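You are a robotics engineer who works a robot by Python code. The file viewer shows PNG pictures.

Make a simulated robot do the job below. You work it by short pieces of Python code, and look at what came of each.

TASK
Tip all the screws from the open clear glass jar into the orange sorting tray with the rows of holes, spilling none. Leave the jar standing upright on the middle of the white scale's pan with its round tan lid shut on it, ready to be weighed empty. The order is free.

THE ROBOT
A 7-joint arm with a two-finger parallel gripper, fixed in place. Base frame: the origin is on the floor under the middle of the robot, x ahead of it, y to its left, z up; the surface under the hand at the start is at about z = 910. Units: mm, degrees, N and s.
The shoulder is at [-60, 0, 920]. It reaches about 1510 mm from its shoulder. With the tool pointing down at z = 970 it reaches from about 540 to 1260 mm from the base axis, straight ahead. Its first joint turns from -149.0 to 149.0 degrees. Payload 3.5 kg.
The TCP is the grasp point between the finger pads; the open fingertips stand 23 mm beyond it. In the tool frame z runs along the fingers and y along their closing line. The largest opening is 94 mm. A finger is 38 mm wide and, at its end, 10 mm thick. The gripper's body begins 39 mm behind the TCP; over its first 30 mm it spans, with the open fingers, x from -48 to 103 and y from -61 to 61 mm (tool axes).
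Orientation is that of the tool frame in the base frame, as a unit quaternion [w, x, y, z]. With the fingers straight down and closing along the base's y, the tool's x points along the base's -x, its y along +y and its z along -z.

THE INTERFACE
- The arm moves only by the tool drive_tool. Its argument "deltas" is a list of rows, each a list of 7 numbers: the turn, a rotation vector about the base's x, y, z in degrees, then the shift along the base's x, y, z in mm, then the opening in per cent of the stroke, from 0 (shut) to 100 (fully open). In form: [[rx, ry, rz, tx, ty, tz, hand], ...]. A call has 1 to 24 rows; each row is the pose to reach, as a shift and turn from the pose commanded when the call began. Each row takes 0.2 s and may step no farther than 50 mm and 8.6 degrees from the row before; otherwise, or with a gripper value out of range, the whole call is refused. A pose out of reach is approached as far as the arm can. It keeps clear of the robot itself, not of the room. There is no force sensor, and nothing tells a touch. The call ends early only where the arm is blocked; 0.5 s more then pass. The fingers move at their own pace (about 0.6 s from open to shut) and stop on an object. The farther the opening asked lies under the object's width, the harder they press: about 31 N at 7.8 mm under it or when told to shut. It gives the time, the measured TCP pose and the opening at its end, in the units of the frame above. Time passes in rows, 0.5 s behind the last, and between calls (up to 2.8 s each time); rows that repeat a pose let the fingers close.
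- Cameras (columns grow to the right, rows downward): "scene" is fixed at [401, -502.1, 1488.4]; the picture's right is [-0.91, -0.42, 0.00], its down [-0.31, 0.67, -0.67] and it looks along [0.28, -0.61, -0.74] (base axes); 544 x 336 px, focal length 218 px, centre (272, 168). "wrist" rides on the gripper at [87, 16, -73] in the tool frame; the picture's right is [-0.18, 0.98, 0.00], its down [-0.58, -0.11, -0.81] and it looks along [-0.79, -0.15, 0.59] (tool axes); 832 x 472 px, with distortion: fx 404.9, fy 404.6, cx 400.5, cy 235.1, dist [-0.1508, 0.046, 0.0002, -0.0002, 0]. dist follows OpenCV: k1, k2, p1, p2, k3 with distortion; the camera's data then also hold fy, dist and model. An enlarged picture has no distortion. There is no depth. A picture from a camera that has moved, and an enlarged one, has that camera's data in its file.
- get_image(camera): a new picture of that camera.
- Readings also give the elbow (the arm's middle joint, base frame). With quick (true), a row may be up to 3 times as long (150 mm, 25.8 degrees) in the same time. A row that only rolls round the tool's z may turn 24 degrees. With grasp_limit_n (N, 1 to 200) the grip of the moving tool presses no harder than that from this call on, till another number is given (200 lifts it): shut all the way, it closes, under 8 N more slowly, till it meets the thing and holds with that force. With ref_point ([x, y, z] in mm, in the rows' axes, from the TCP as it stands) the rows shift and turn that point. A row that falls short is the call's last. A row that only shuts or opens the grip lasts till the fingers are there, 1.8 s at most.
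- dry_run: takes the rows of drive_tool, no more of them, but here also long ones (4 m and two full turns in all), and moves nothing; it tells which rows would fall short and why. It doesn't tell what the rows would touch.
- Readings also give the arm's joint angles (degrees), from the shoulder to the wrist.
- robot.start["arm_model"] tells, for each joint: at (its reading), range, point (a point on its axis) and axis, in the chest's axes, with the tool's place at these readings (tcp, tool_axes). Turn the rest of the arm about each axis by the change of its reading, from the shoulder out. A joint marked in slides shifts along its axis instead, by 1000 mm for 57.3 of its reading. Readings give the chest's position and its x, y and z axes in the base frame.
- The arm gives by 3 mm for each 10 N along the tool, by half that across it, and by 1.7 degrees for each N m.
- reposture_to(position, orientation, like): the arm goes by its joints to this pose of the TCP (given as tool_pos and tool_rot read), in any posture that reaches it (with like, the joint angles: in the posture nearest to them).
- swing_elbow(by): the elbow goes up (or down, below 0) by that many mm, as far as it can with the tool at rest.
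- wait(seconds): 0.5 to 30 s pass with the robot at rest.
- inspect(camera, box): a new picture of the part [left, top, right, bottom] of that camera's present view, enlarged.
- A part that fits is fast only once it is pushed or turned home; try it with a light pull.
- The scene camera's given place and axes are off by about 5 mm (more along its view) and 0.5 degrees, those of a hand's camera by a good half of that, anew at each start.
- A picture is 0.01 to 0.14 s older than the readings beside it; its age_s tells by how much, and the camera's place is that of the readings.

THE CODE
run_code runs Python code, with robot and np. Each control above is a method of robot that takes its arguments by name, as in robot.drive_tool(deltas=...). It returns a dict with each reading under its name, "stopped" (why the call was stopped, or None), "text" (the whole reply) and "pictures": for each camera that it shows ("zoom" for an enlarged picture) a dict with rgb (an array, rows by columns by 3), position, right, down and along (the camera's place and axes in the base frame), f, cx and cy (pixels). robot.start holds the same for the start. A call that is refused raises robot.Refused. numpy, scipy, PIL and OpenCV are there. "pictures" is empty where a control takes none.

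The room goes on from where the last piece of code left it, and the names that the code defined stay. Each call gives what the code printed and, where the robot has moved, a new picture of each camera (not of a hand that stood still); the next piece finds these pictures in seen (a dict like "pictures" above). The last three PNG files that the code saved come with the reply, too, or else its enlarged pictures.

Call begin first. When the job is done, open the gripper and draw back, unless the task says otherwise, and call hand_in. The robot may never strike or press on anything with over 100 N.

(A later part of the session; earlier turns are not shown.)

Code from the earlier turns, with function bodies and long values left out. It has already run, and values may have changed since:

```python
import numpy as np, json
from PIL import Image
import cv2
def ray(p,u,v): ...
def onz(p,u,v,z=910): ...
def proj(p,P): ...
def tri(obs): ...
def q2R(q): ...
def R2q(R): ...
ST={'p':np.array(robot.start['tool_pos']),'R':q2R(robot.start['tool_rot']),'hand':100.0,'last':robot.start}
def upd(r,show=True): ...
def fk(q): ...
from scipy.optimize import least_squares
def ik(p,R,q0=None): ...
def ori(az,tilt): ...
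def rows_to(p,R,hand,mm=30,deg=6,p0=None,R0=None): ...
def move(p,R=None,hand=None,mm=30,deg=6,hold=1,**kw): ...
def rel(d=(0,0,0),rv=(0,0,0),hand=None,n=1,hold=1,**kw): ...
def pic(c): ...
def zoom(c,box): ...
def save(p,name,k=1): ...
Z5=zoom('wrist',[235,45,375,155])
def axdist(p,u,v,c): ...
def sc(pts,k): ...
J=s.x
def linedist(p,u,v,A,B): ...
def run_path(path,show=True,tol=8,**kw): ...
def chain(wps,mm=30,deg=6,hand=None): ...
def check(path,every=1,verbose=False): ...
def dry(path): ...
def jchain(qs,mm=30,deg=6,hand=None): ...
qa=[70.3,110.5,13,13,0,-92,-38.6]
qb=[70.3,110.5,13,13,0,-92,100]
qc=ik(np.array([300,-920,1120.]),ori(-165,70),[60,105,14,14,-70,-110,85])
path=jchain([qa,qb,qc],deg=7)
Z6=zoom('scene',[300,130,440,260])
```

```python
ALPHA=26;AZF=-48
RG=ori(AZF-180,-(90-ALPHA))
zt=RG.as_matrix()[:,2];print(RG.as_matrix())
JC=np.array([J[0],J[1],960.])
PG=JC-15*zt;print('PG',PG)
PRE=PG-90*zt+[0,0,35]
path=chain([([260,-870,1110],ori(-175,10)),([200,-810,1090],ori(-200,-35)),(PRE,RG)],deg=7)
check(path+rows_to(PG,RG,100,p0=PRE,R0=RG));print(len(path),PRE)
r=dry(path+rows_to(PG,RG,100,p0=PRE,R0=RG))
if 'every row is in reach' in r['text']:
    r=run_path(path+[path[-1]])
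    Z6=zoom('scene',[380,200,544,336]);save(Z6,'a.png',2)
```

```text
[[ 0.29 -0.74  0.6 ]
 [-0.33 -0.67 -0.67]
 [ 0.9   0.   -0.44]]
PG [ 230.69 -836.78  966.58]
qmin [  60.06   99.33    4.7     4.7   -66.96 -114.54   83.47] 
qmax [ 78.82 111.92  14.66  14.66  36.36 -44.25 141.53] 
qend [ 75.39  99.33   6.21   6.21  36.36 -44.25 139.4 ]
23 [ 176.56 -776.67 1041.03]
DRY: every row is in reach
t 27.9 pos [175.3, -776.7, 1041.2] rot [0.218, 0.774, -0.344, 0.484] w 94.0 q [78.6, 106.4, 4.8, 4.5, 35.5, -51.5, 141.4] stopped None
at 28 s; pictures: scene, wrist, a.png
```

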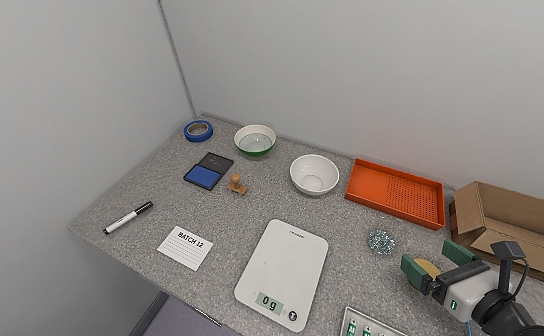

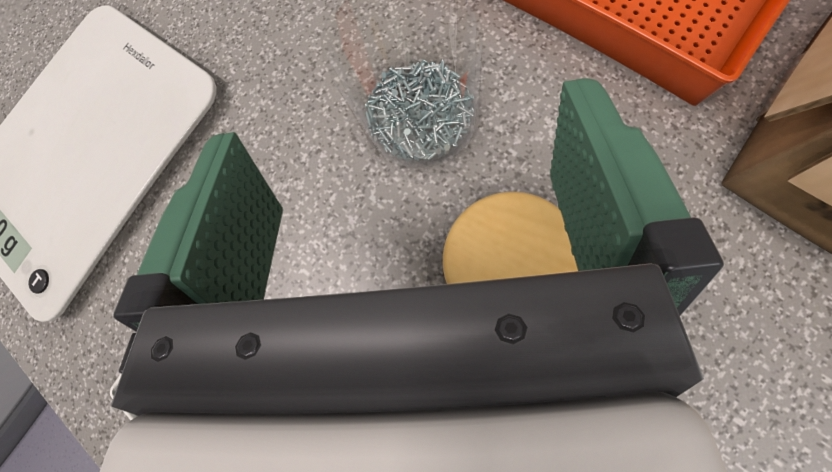

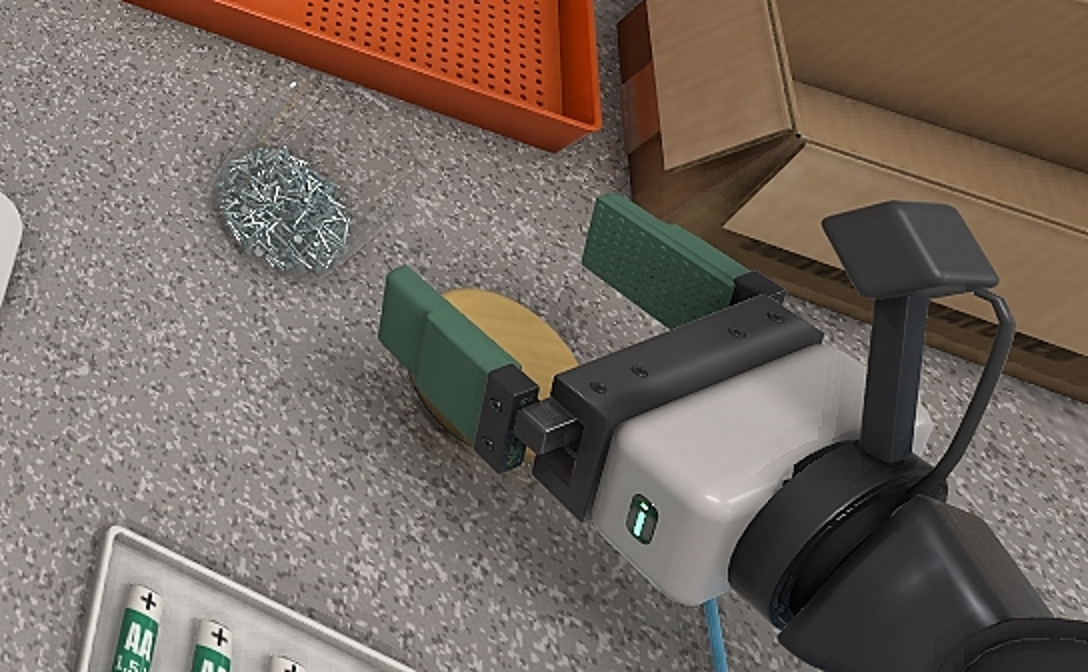

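```python
W5=seen['wrist']
def circ(c,R,z,n=72):
    a=np.linspace(0,2*np.pi,n,endpoint=False);return np.stack([c[0]+R*np.cos(a),c[1]+R*np.sin(a),np.full(n,z,float)],1)
def over(p,sets,name,k=1.5):
    im=cv2.resize(np.ascontiguousarray(p['rgb']),None,fx=k,fy=k,interpolation=cv2.INTER_CUBIC)
    cols=[(255,0,0),(0,255,0),(0,0,255),(255,255,0),(255,0,255),(0,255,255)]
    for i,P in enumerate(sets):
        for u,v in proj(p,P): 
            if abs(u)<5000 and abs(v)<5000: cv2.circle(im,(int(round((u+.5)*k-.5)),int(round((v+.5)*k-.5))),1,cols[i%6],-1)
    Image.fromarray(im).save(name)
Z7=zoom('wrist',[330,0,510,180]);over(Z7,[circ(J,J[2],912),circ(J,J[2],995)],'a.png',2)
def tanmask(p):
    hsv=cv2.cvtColor(p['rgb'],cv2.COLOR_RGB2HSV);m=((hsv[...,0]>12)&(hsv[...,0]<28)&(hsv[...,1]>85)&(hsv[...,2]>70)).astype(np.uint8)
    m=cv2.morphologyEx(m,cv2.MORPH_OPEN,np.ones((3,3),np.uint8))
    cs,_=cv2.findContours(m,cv2.RETR_EXTERNAL,cv2.CHAIN_APPROX_NONE);return max(cs,key=cv2.contourArea)[:,0,:].astype(float)
Z8=zoom('wrist',[430,180,590,300]);save(Z8,'b.png',1.5)
# lid: far top edge and silhouettes in Z5 (1.5x), edge in Z8
top5=sc([(292,400),(330,500),(430,575),(560,630),(680,645),(800,625),(900,570),(950,470)],1.5)
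near5=sc([(580,228),(420,255),(760,262)],1.5)
bot5=sc([(590,121),(440,142),(760,158)],1.5)
c8=tanmask(Z8);print(c8.min(0),c8.max(0))
e8=[tuple(x) for x in c8[::25] if x[1]<330 and x[0]<480];print(e8)
def res(x):
    return [np.linalg.norm(onz(Z5,u,v,x[3])[:2]-x[:2])-x[2] for u,v in top5+near5]+[np.linalg.norm(onz(Z8,u,v,x[3])[:2]-x[:2])-x[2] for u,v in e8]+[np.linalg.norm(onz(Z5,u,v,x[4])[:2]-x[:2])-x[2] for u,v in bot5]
s=least_squares(res,[134,-805,38,934,920]);print('lid',s.x,s.fun);L=s.x
```

```text
[146.  50.] [681. 403.]
[(np.float64(414.0), np.float64(50.0)), (np.float64(389.0), np.float64(52.0)), (np.float64(364.0), np.float64(56.0)), (np.float64(339.0), np.float64(62.0)), (np.float64(314.0), np.float64(71.0)), (np.float64(289.0), np.float64(82.0)), (np.float64(264.0), np.float64(97.0)), (np.float64(239.0), np.float64(115.0)), (np.float64(215.0), np.float64(139.0)), (np.float64(195.0), np.float64(164.0)), (np.float64(179.0), np.float64(189.0)), (np.float64(167.0), np.float64(214.0)), (np.float64(158.0), np.float64(239.0)), (np.float64(151.0), np.float64(264.0)), (np.float64(147.0), np.float64(289.0)), (np.float64(147.0), np.float64(314.0)), (np.float64(461.0), np.float64(53.0)), (np.float64(436.0), np.float64(51.0))]
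lid [ 140.15 -800.74   37.31  933.99  920.1 ] [ 0.61  0.61 -0.8  -0.07  0.12 -0.72 -0.99 -0.7  -0.52 -0.39 -0.44  0.34
  0.26  0.2   0.2   0.13  0.17  0.12  0.19  0.08  0.05  0.08  0.08  0.09
  0.21  0.28  0.13  0.37  0.28  0.02  0.3  -0.27]
at 28 s; pictures: a.png, b.png
```

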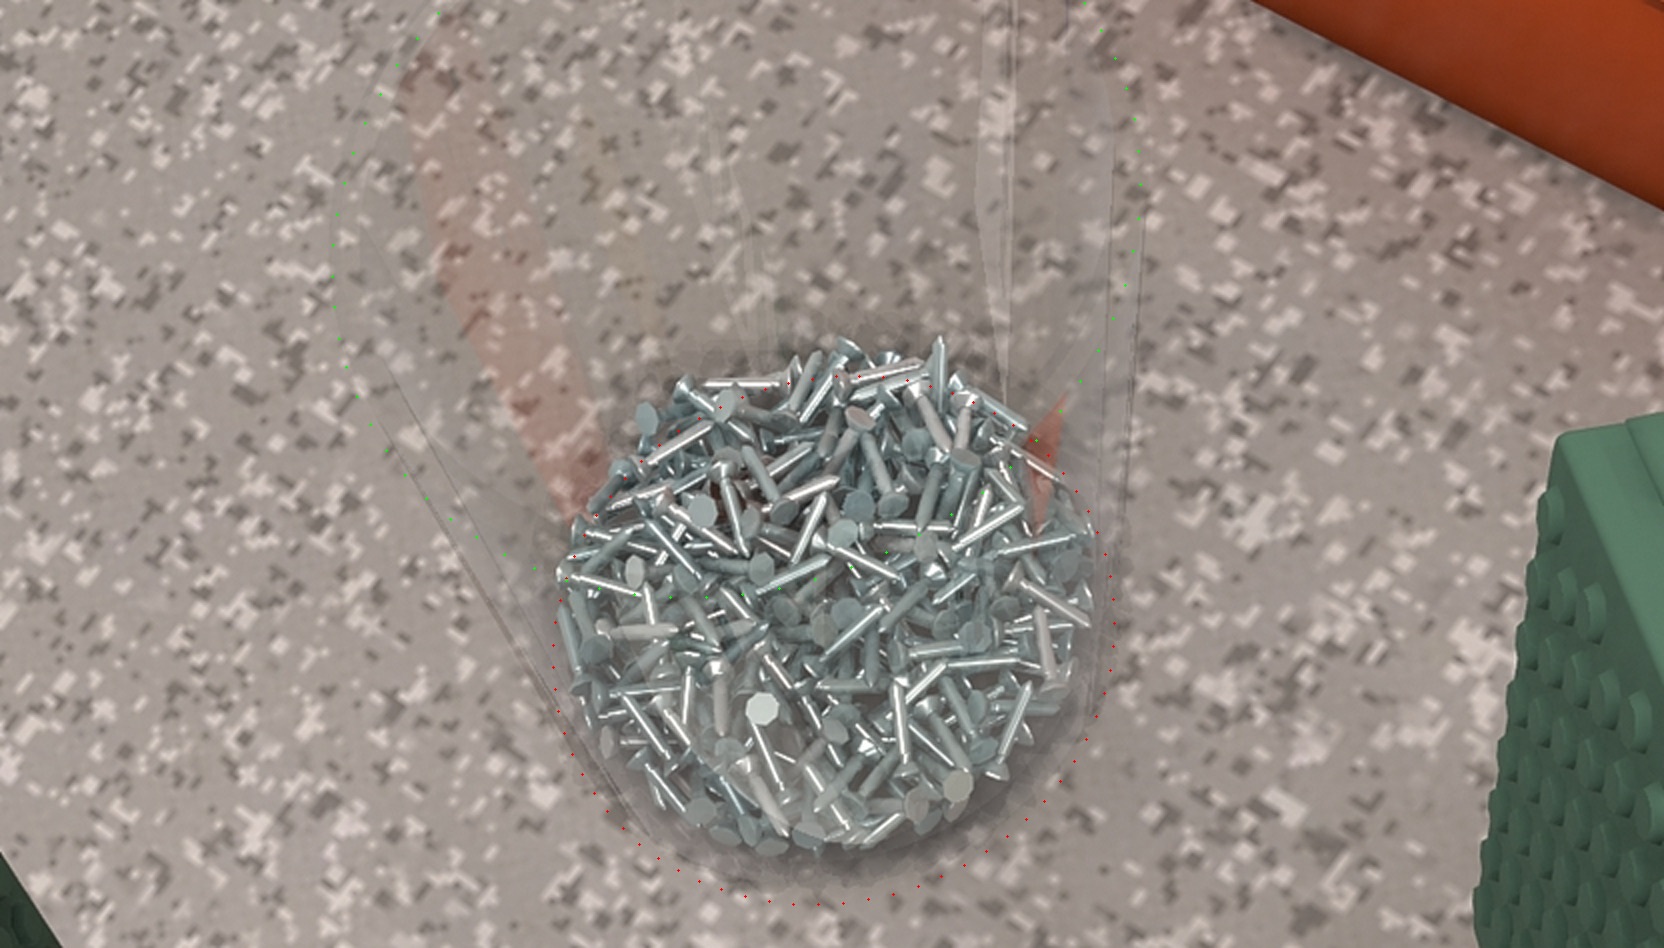

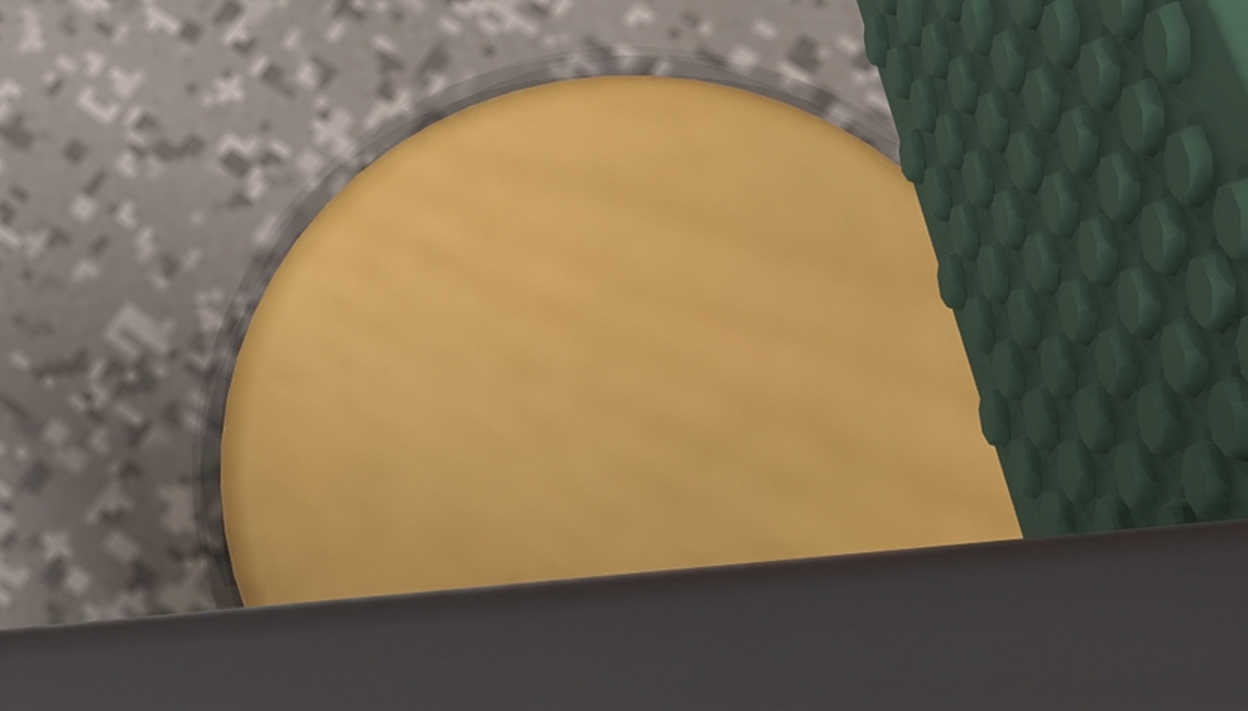

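```python
r=move(PG-55*zt+[0,0,3],RG,mm=15)
r=move(PG-15*zt,RG,mm=10)
W6=pic('wrist')
over(W6,[circ(J,J[2],912),circ(J,J[2],995)],'a.png',2)
Z6=zoom('scene',[350,195,470,315]);save(Z6,'b.png',2)
```

```text
t 29.3 pos [197.1, -800.3, 993.7] rot [0.218, 0.774, -0.344, 0.484] w 94.0 q [77.1, 102.1, 5.2, 4.9, 36.4, -47.3, 139.5] stopped None
t 30.6 pos [220.9, -826.3, 971.1] rot [0.212, 0.775, -0.347, 0.483] w 94.0 q [75.8, 100.0, 6.0, 5.7, 36.2, -45.3, 140.0] stopped None
at 31 s; pictures: scene, wrist, a.png, b.png
```

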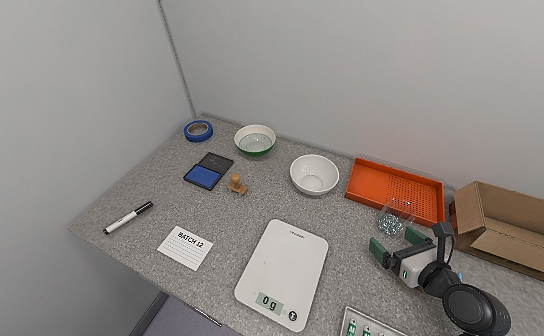

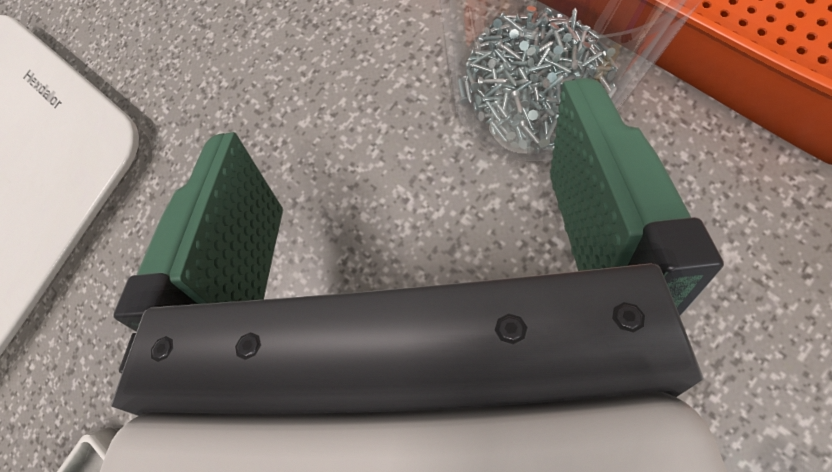

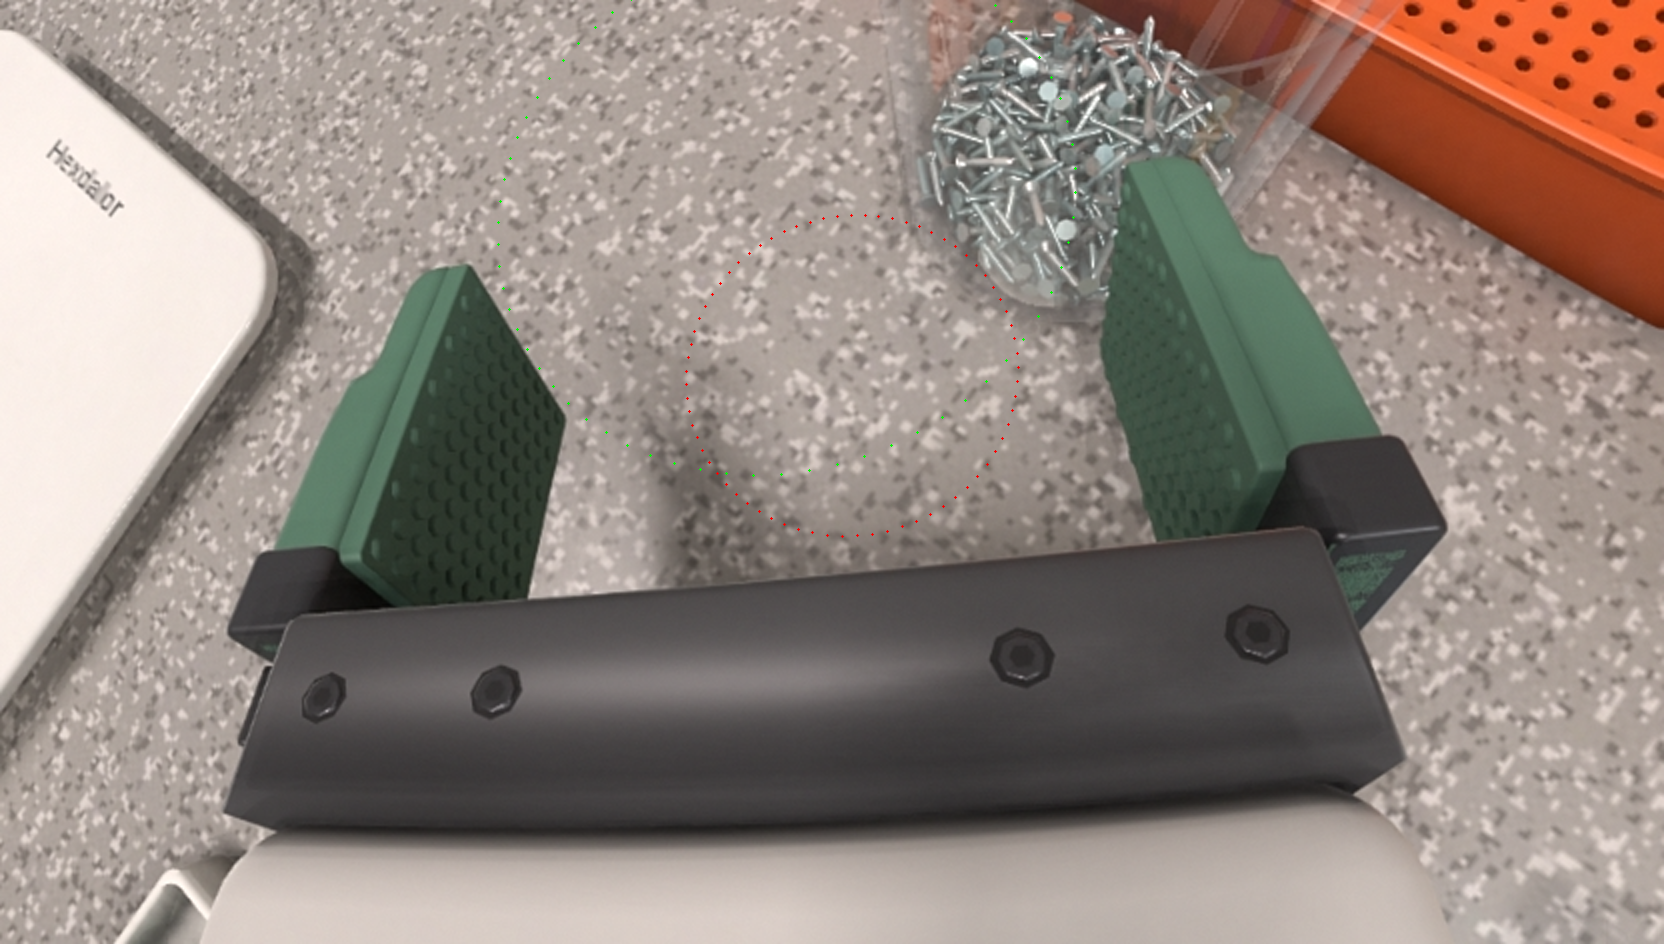

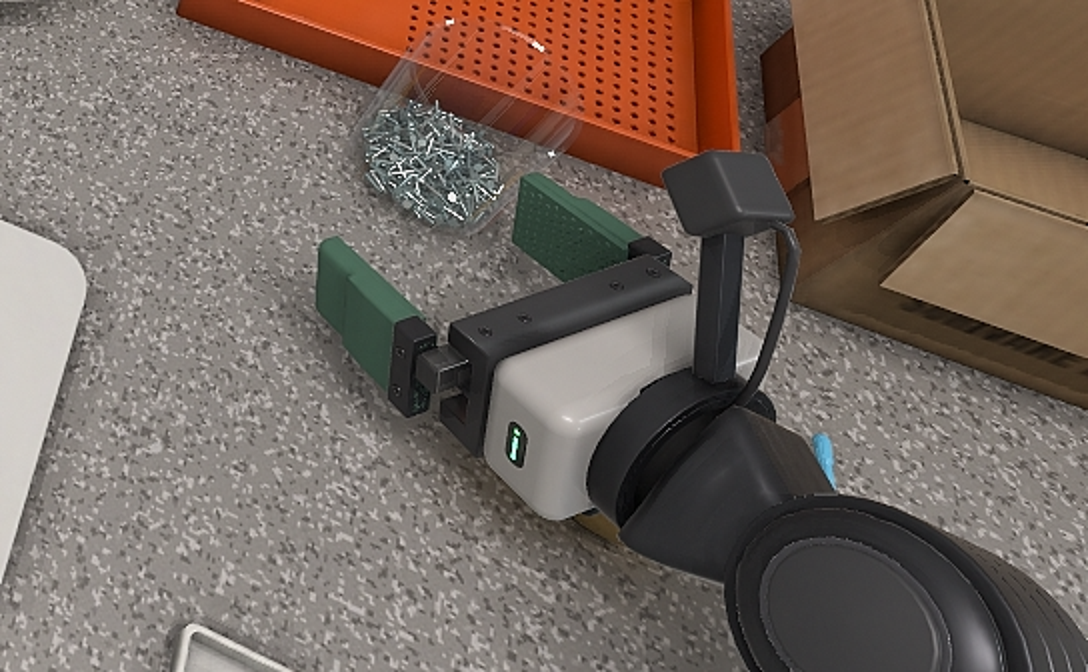

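```python
Z9=zoom('wrist',[420,0,720,170])
r=move(PG-55*zt+[0,0,5],RG,mm=12)
r=move(PG-75*zt+[0,0,45],RG,mm=15)
Z10=zoom('scene',[365,185,425,245]);save(Z10,'a.png',2)
W7=pic('wrist')
Z11=zoom('wrist',[400,0,640,140]);save(Z11,'b.png',2)
save(Z9,'c.png',2)
```

```text
t 32.2 pos [200.2, -799.7, 997.5] rot [0.216, 0.775, -0.344, 0.484] w 94.0 q [77.1, 102.4, 5.2, 5.0, 36.1, -47.6, 140.0] stopped None
t 33.6 pos [184.6, -787.2, 1045.4] rot [0.216, 0.775, -0.344, 0.484] w 94.0 q [78.0, 106.4, 5.1, 4.9, 35.0, -51.4, 142.0] stopped None
at 34 s; pictures: scene, wrist, a.png, b.png, c.png
```

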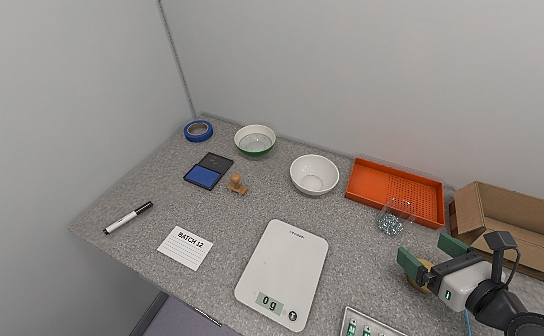

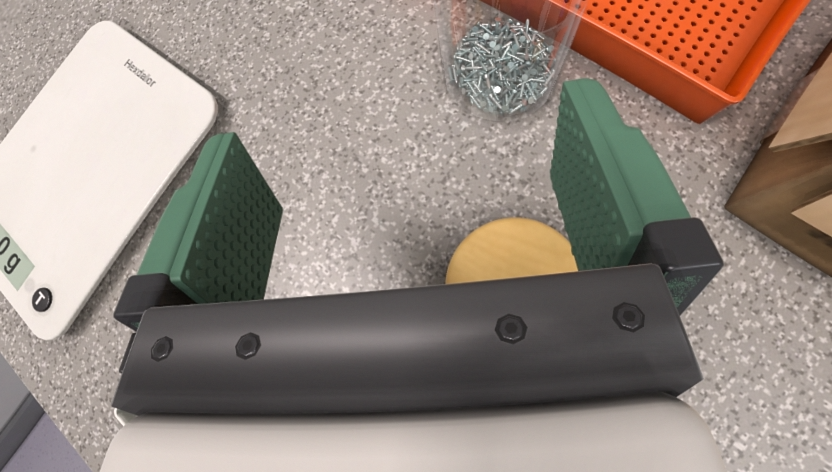

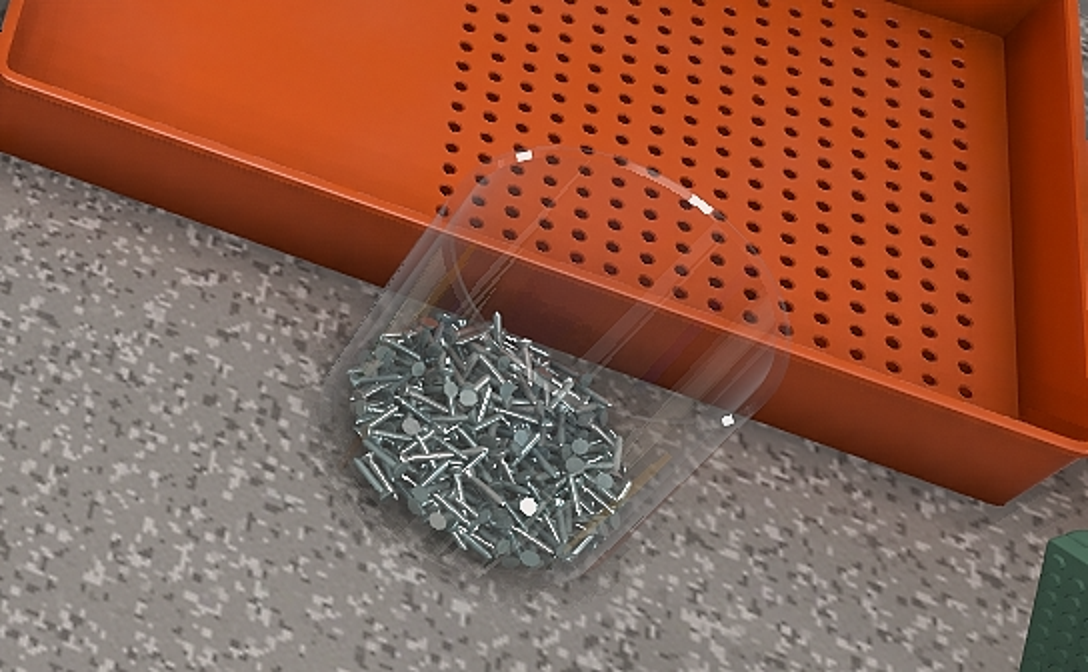

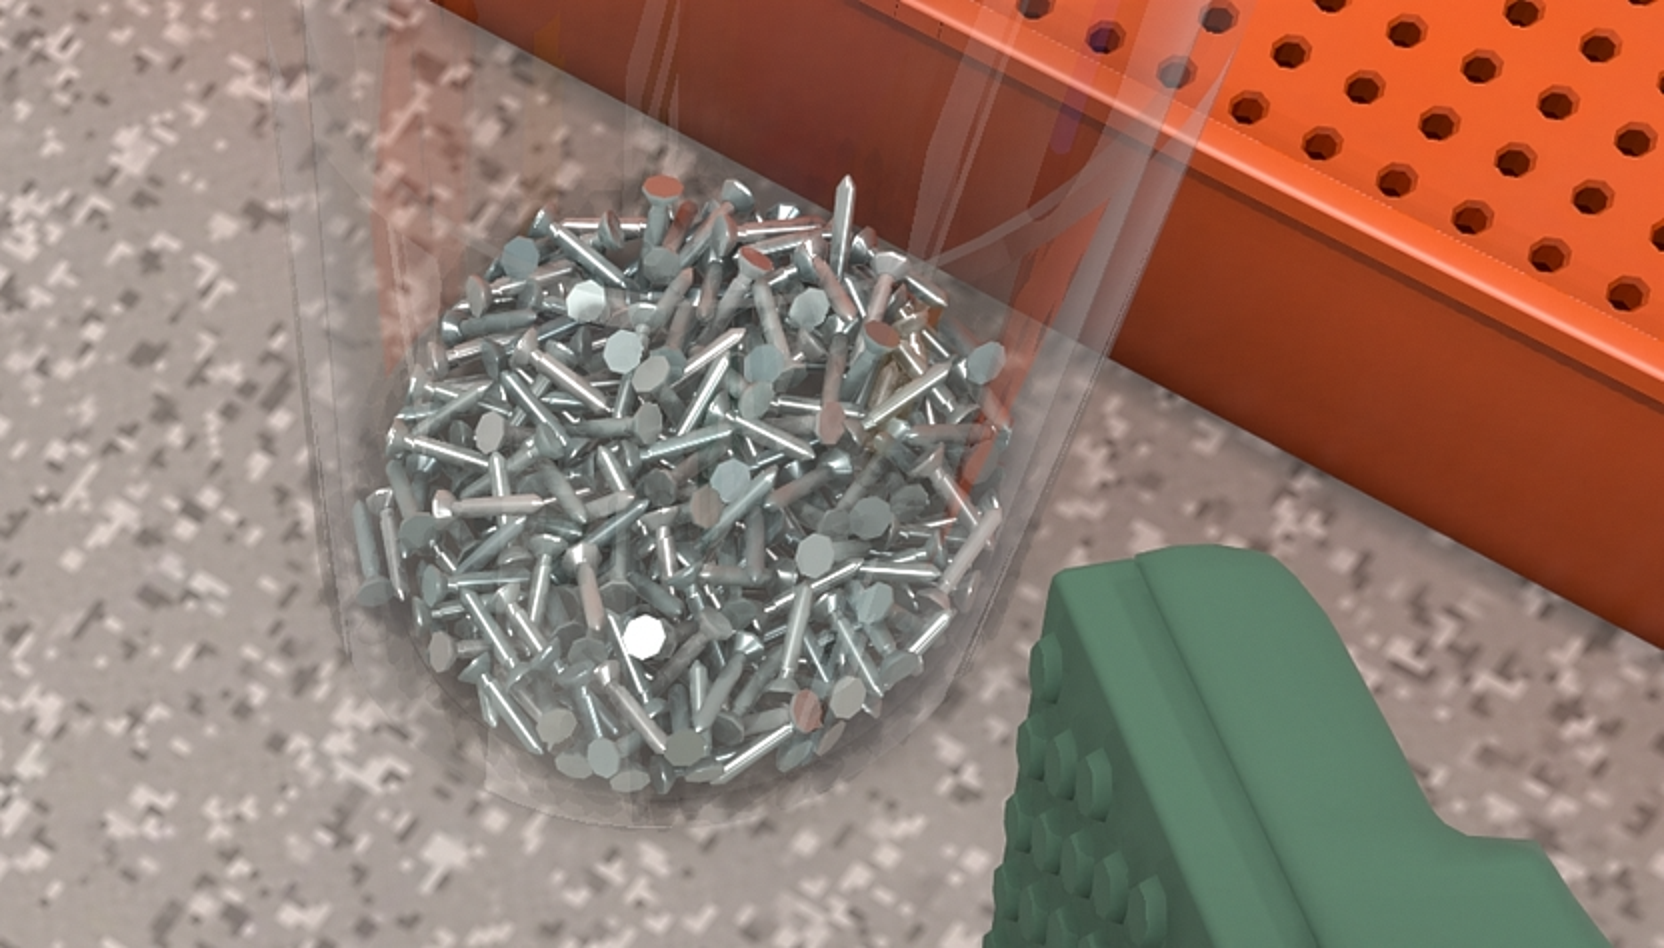

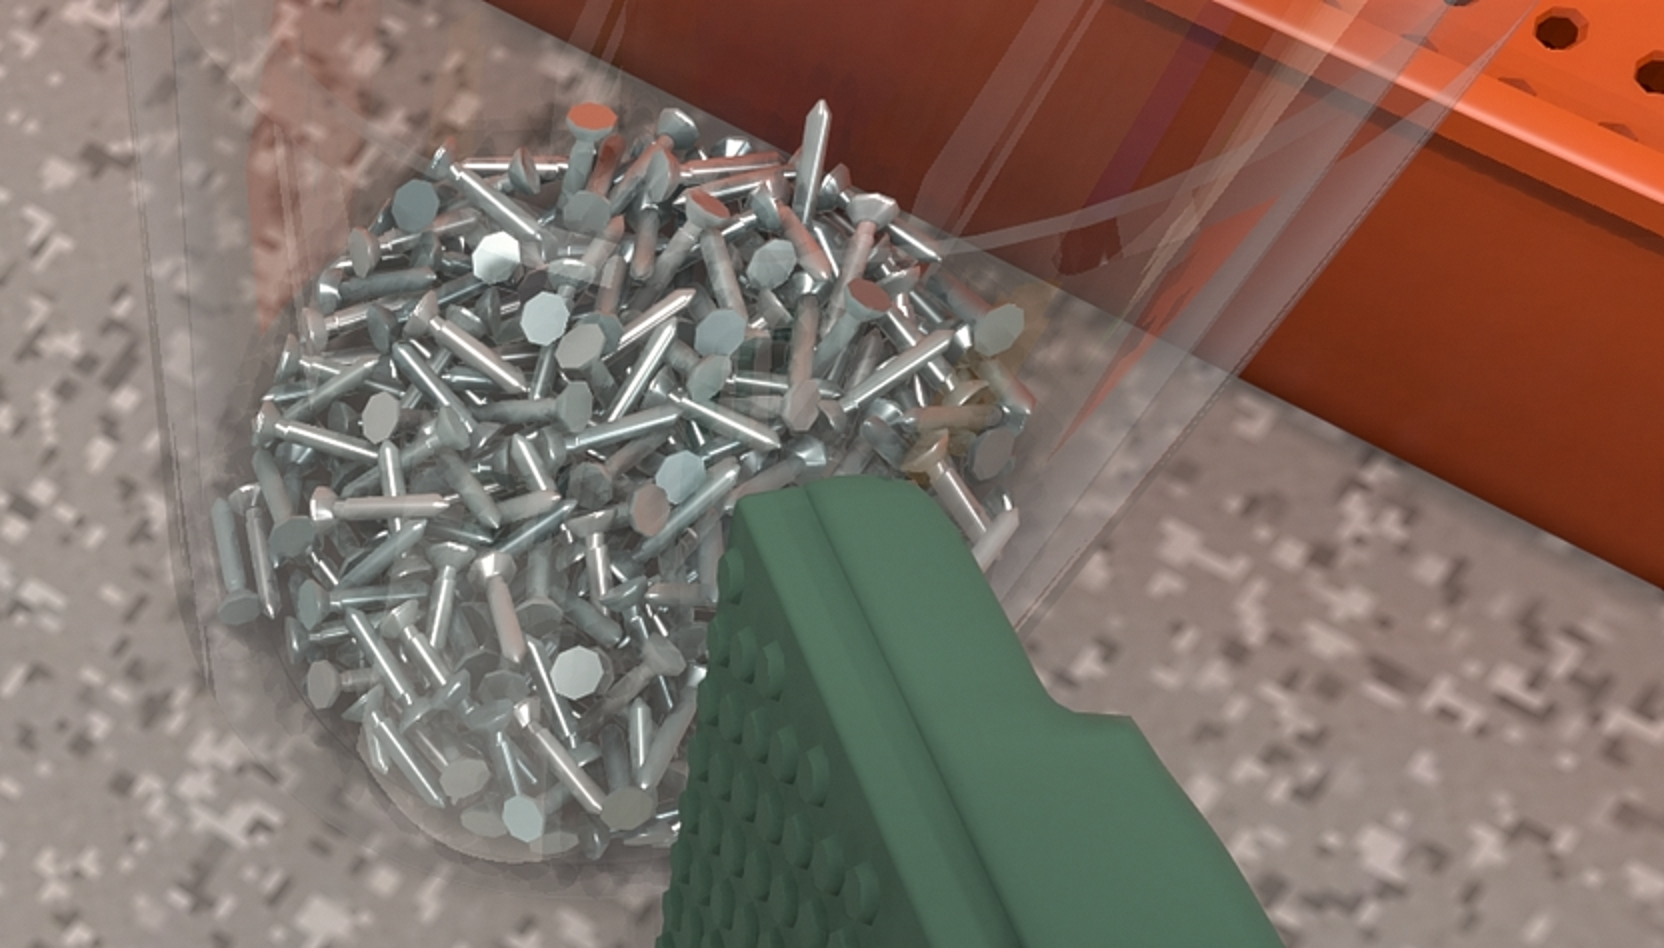

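```python
sil=[(Z11,)+x for x in sc([(283,200),(335,620),(1230,65),(1112,355),(1000,620)],2)]+[(Z9,)+x for x in sc([(135,200),(185,600),(1480,80),(1243,378),(1020,635)],2)]
s=least_squares(lambda x:[axdist(p,u,v,x)-J[2] for p,u,v in sil],[225,-900]);print('jar',s.x,s.fun)
J2=np.r_[s.x,J[2]]
# same screws, before and after
for (a,b,c) in [((761,709),(644,637),(579,673)),((958,785),(848,697),None),((940,337),(849,177),(823,100)),((634,573),(489,432),(382,417))]:
    print(onz(Z7,*sc([a],2)[0],928),onz(Z11,*sc([b],2)[0],928),onz(Z11,*sc([b],2)[0],928)-onz(Z7,*sc([a],2)[0],928), tri([(Z11,)+sc([b],2)[0],(Z9,)+sc([c],2)[0]])[0] if c else None)
print('tray foot',onz(Z11,*sc([(435,0)],2)[0],910),onz(Z11,*sc([(1660,648)],2)[0],910))
print('tray top',onz(Z11,*sc([(900,15)],2)[0],945),onz(Z11,*sc([(1660,395)],2)[0],945))
over(Z10,[circ(J2,J[2],912),circ(J2,J[2],995)],'a.png',2)
over(Z11,[circ(J2,J[2],912),circ(J2,J[2],995)],'b.png',1.5)
```

```text
jar [ 224.67 -913.58] [-0.37 -1.2   0.73  0.91  0.74  1.74  0.77 -0.34 -0.18 -1.07]
[ 234.43 -829.08  928.  ] [ 214.28 -894.17  928.  ] [-20.15 -65.09   0.  ] [ 216.7  -898.22  918.96]
[ 208.38 -834.42  928.  ] [ 193.43 -899.35  928.  ] [-14.95 -64.92   0.  ] None
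[ 245.35 -881.26  928.  ] [ 226.25 -948.16  928.  ] [-19.1  -66.91   0.  ] [ 230.52 -957.94  915.28]
[ 259.13 -834.81  928.  ] [ 241.3  -905.05  928.  ] [-17.83 -70.24   0.  ] [ 251.04 -918.88  902.38]
tray foot [ 286.33 -957.78  910.  ] [ 131.28 -956.05  910.  ]
tray top [ 226.62 -952.65  945.  ] [ 147.19 -951.91  945.  ]
at 34 s; pictures: a.png, b.png
```

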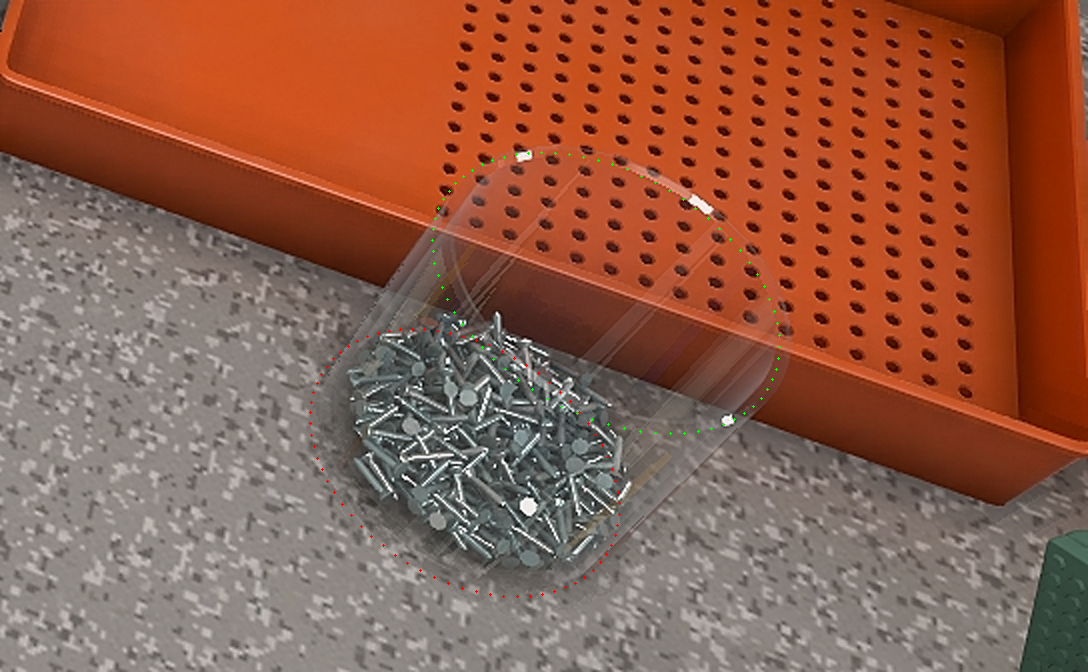

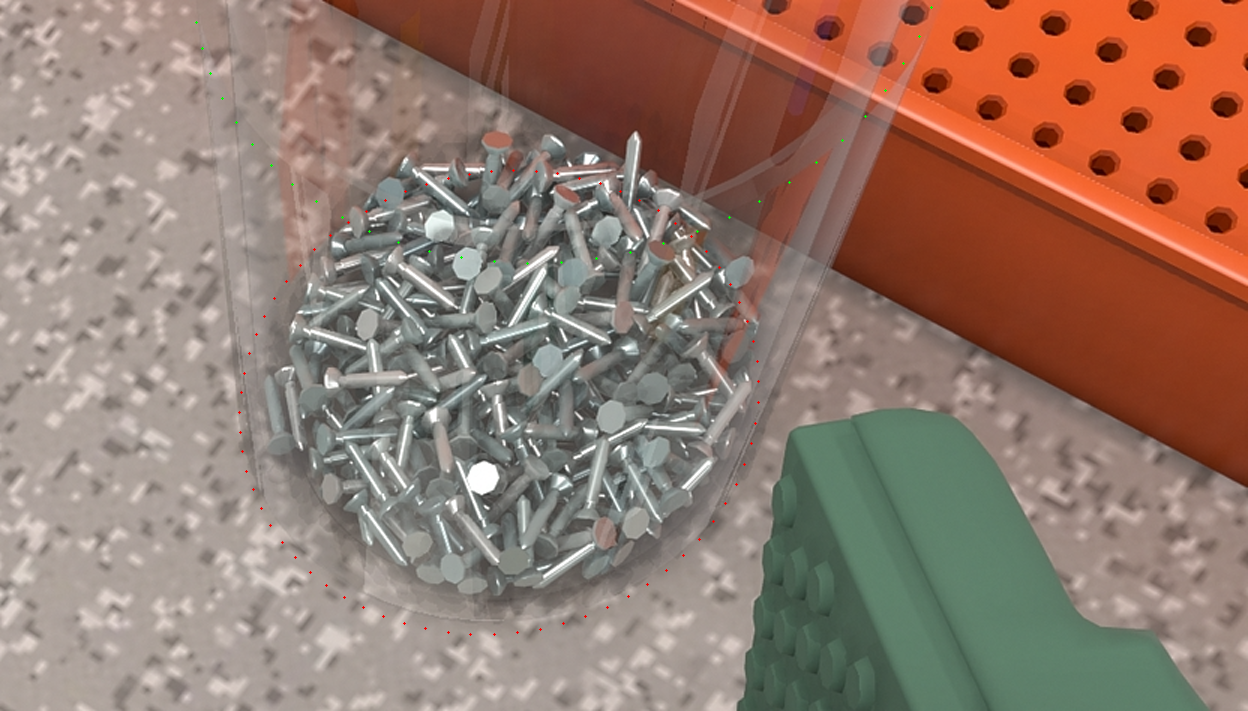

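```python
AZF=-60
RG=ori(AZF-180,-(90-ALPHA));zt=RG.as_matrix()[:,2]
JC=np.array([223.8,-913.5,961.])
PG=JC-15*zt;print('PG',PG)
path=chain([(PG-80*zt+[0,0,25],RG),(PG-68*zt+[0,0,3],RG)],mm=15,deg=5)
check(path+rows_to(PG,RG,100,p0=path[-1][0],R0=RG))
r=dry(path+rows_to(PG,RG,100,p0=path[-1][0],R0=RG))
if 'every row is in reach' in r['text']:
    r=run_path(path+[path[-1]])
    Z12=zoom('wrist',[280,0,560,200]);over(Z12,[circ(JC,J[2],912),circ(JC,J[2],995)],'a.png',2)
    Z6=zoom('scene',[360,180,480,300]);over(Z6,[circ(L,L[2],934)],'b.png',2)
```

```text
PG [ 217.06 -901.82  967.58]
qmin [ 75.36  98.85   5.27   5.27  22.29 -49.25 144.98] 
qmax [ 77.78 105.8    7.57   7.57  32.34 -37.92 155.85] 
qend [ 75.36  98.85   7.57   7.57  22.8  -37.92 154.79]
DRY: every row is in reach
t 35.2 pos [187.0, -847.9, 999.7] rot [0.265, 0.733, -0.427, 0.459] w 94.0 q [76.6, 102.1, 6.2, 5.9, 22.7, -41.3, 155.4] stopped None
at 35 s; pictures: scene, wrist, a.png, b.png
```

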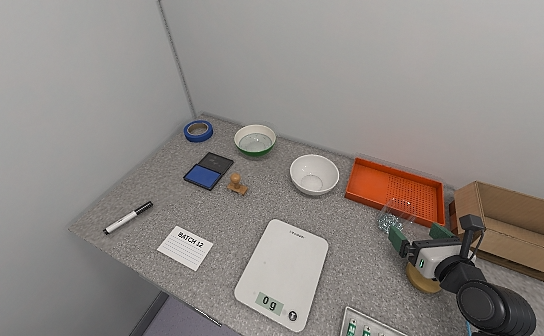

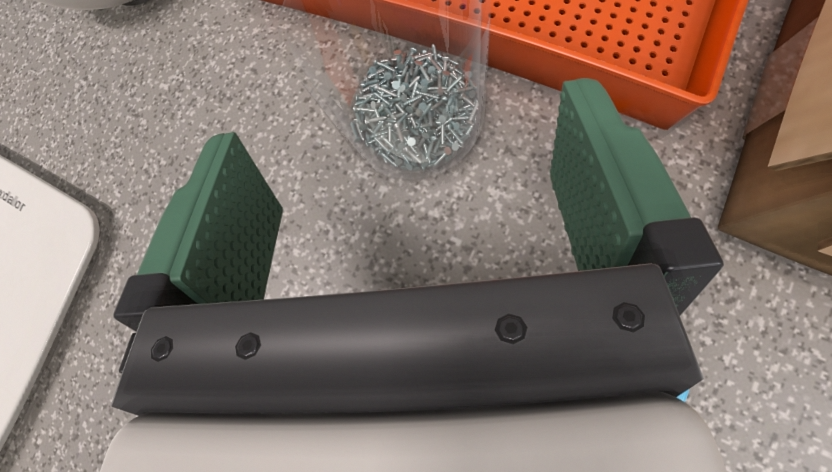

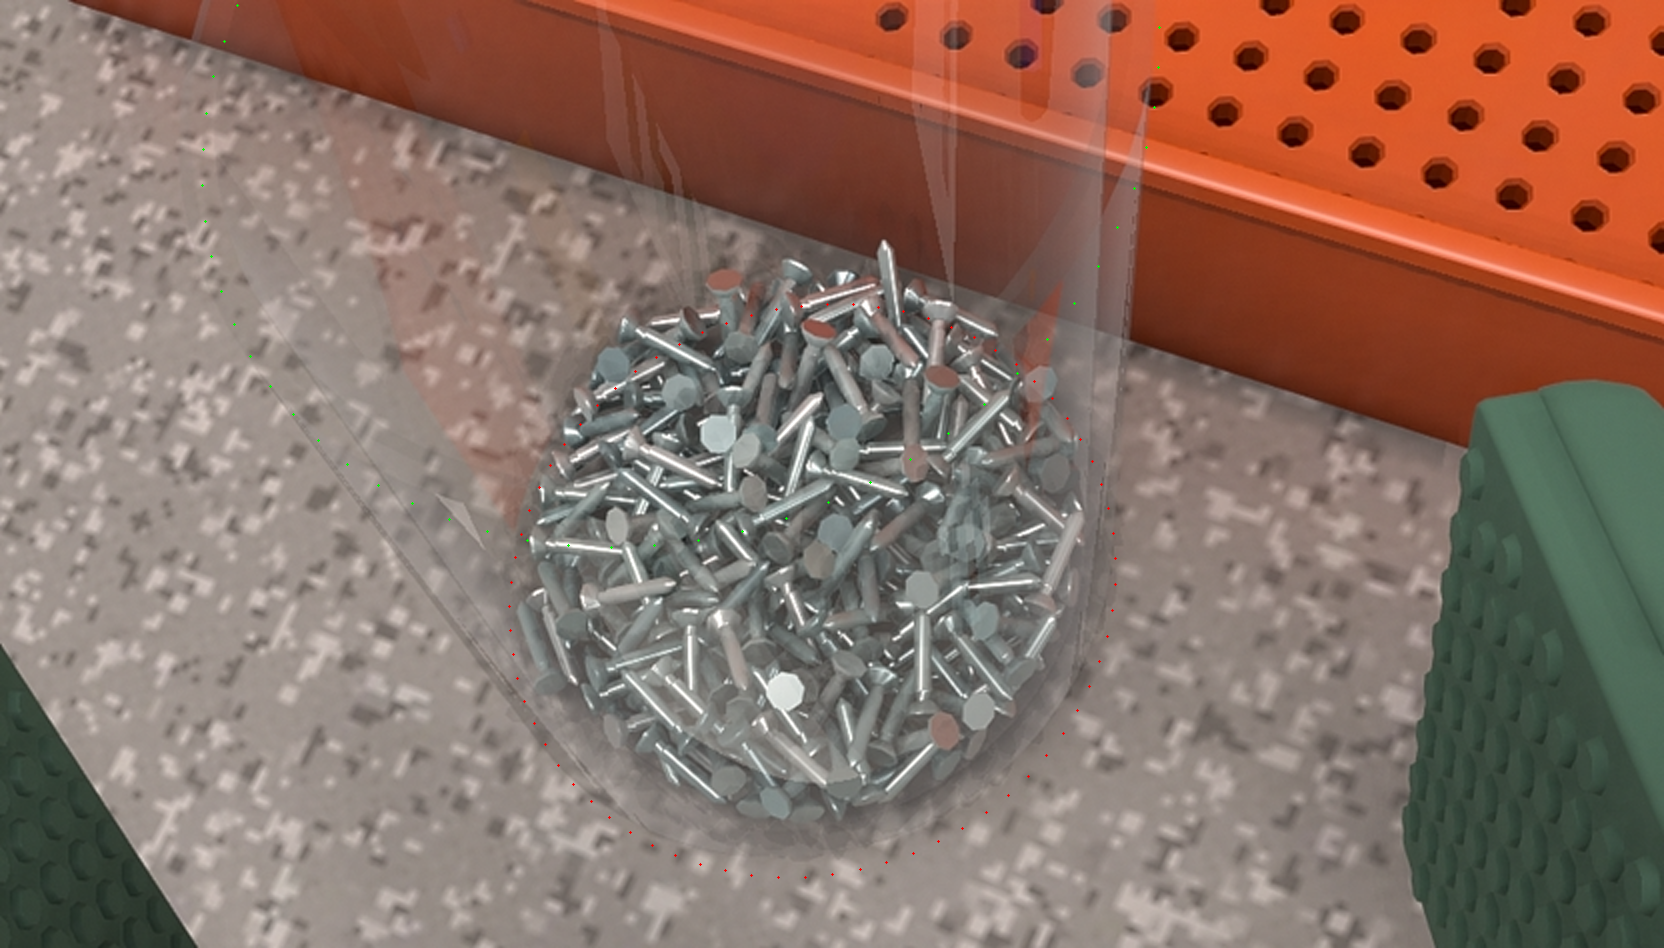

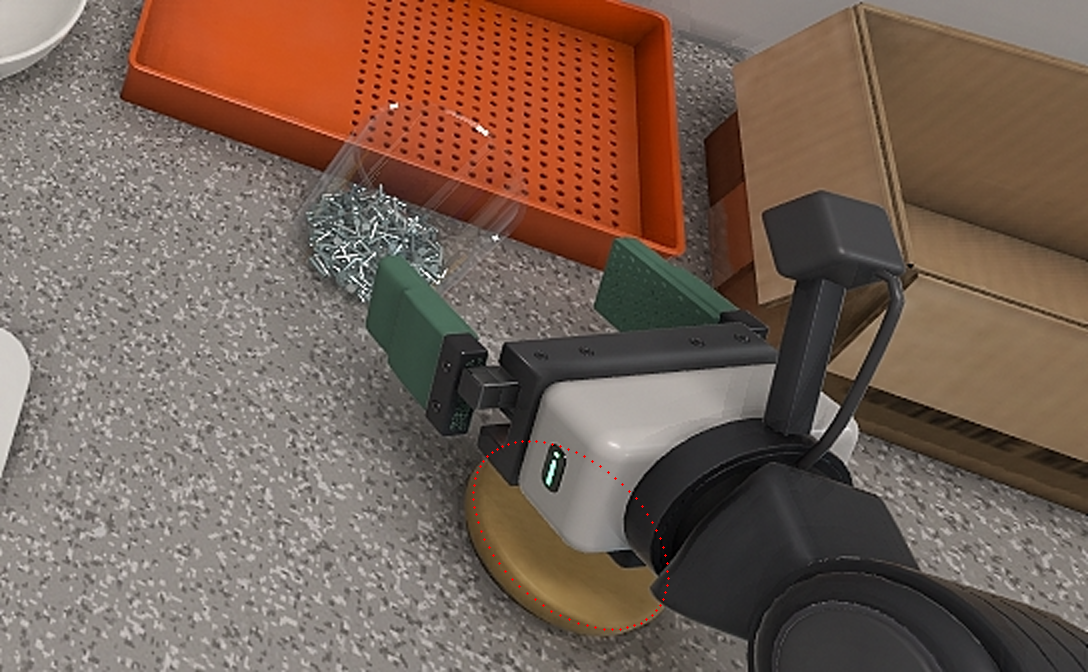

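```python
JC=np.array([225.0,-914.0,961.]);PG=JC-15*zt
r=move(PG-30*zt,RG,mm=10)
Wa=pic('wrist');over(Wa,[circ(JC,J[2],912),circ(JC,J[2],995)],'a.png',1.5)
r=move(PG,RG,mm=7)
Wb=pic('wrist');over(Wb,[circ(JC,J[2],912),circ(JC,J[2],995)],'b.png',2)
Z6=zoom('scene',[360,180,450,270]);save(Z6,'c.png',2)
```

```text
t 36.5 pos [203.3, -879.5, 980.0] rot [0.265, 0.737, -0.422, 0.456] w 94.0 q [75.9, 100.2, 7.0, 6.8, 23.0, -39.5, 154.3] stopped None
t 38.0 pos [219.3, -902.7, 967.6] rot [0.262, 0.734, -0.422, 0.463] w 94.0 q [75.3, 98.9, 7.7, 7.4, 23.5, -37.7, 154.4] stopped None
at 38 s; pictures: scene, wrist, a.png, b.png, c.png
```

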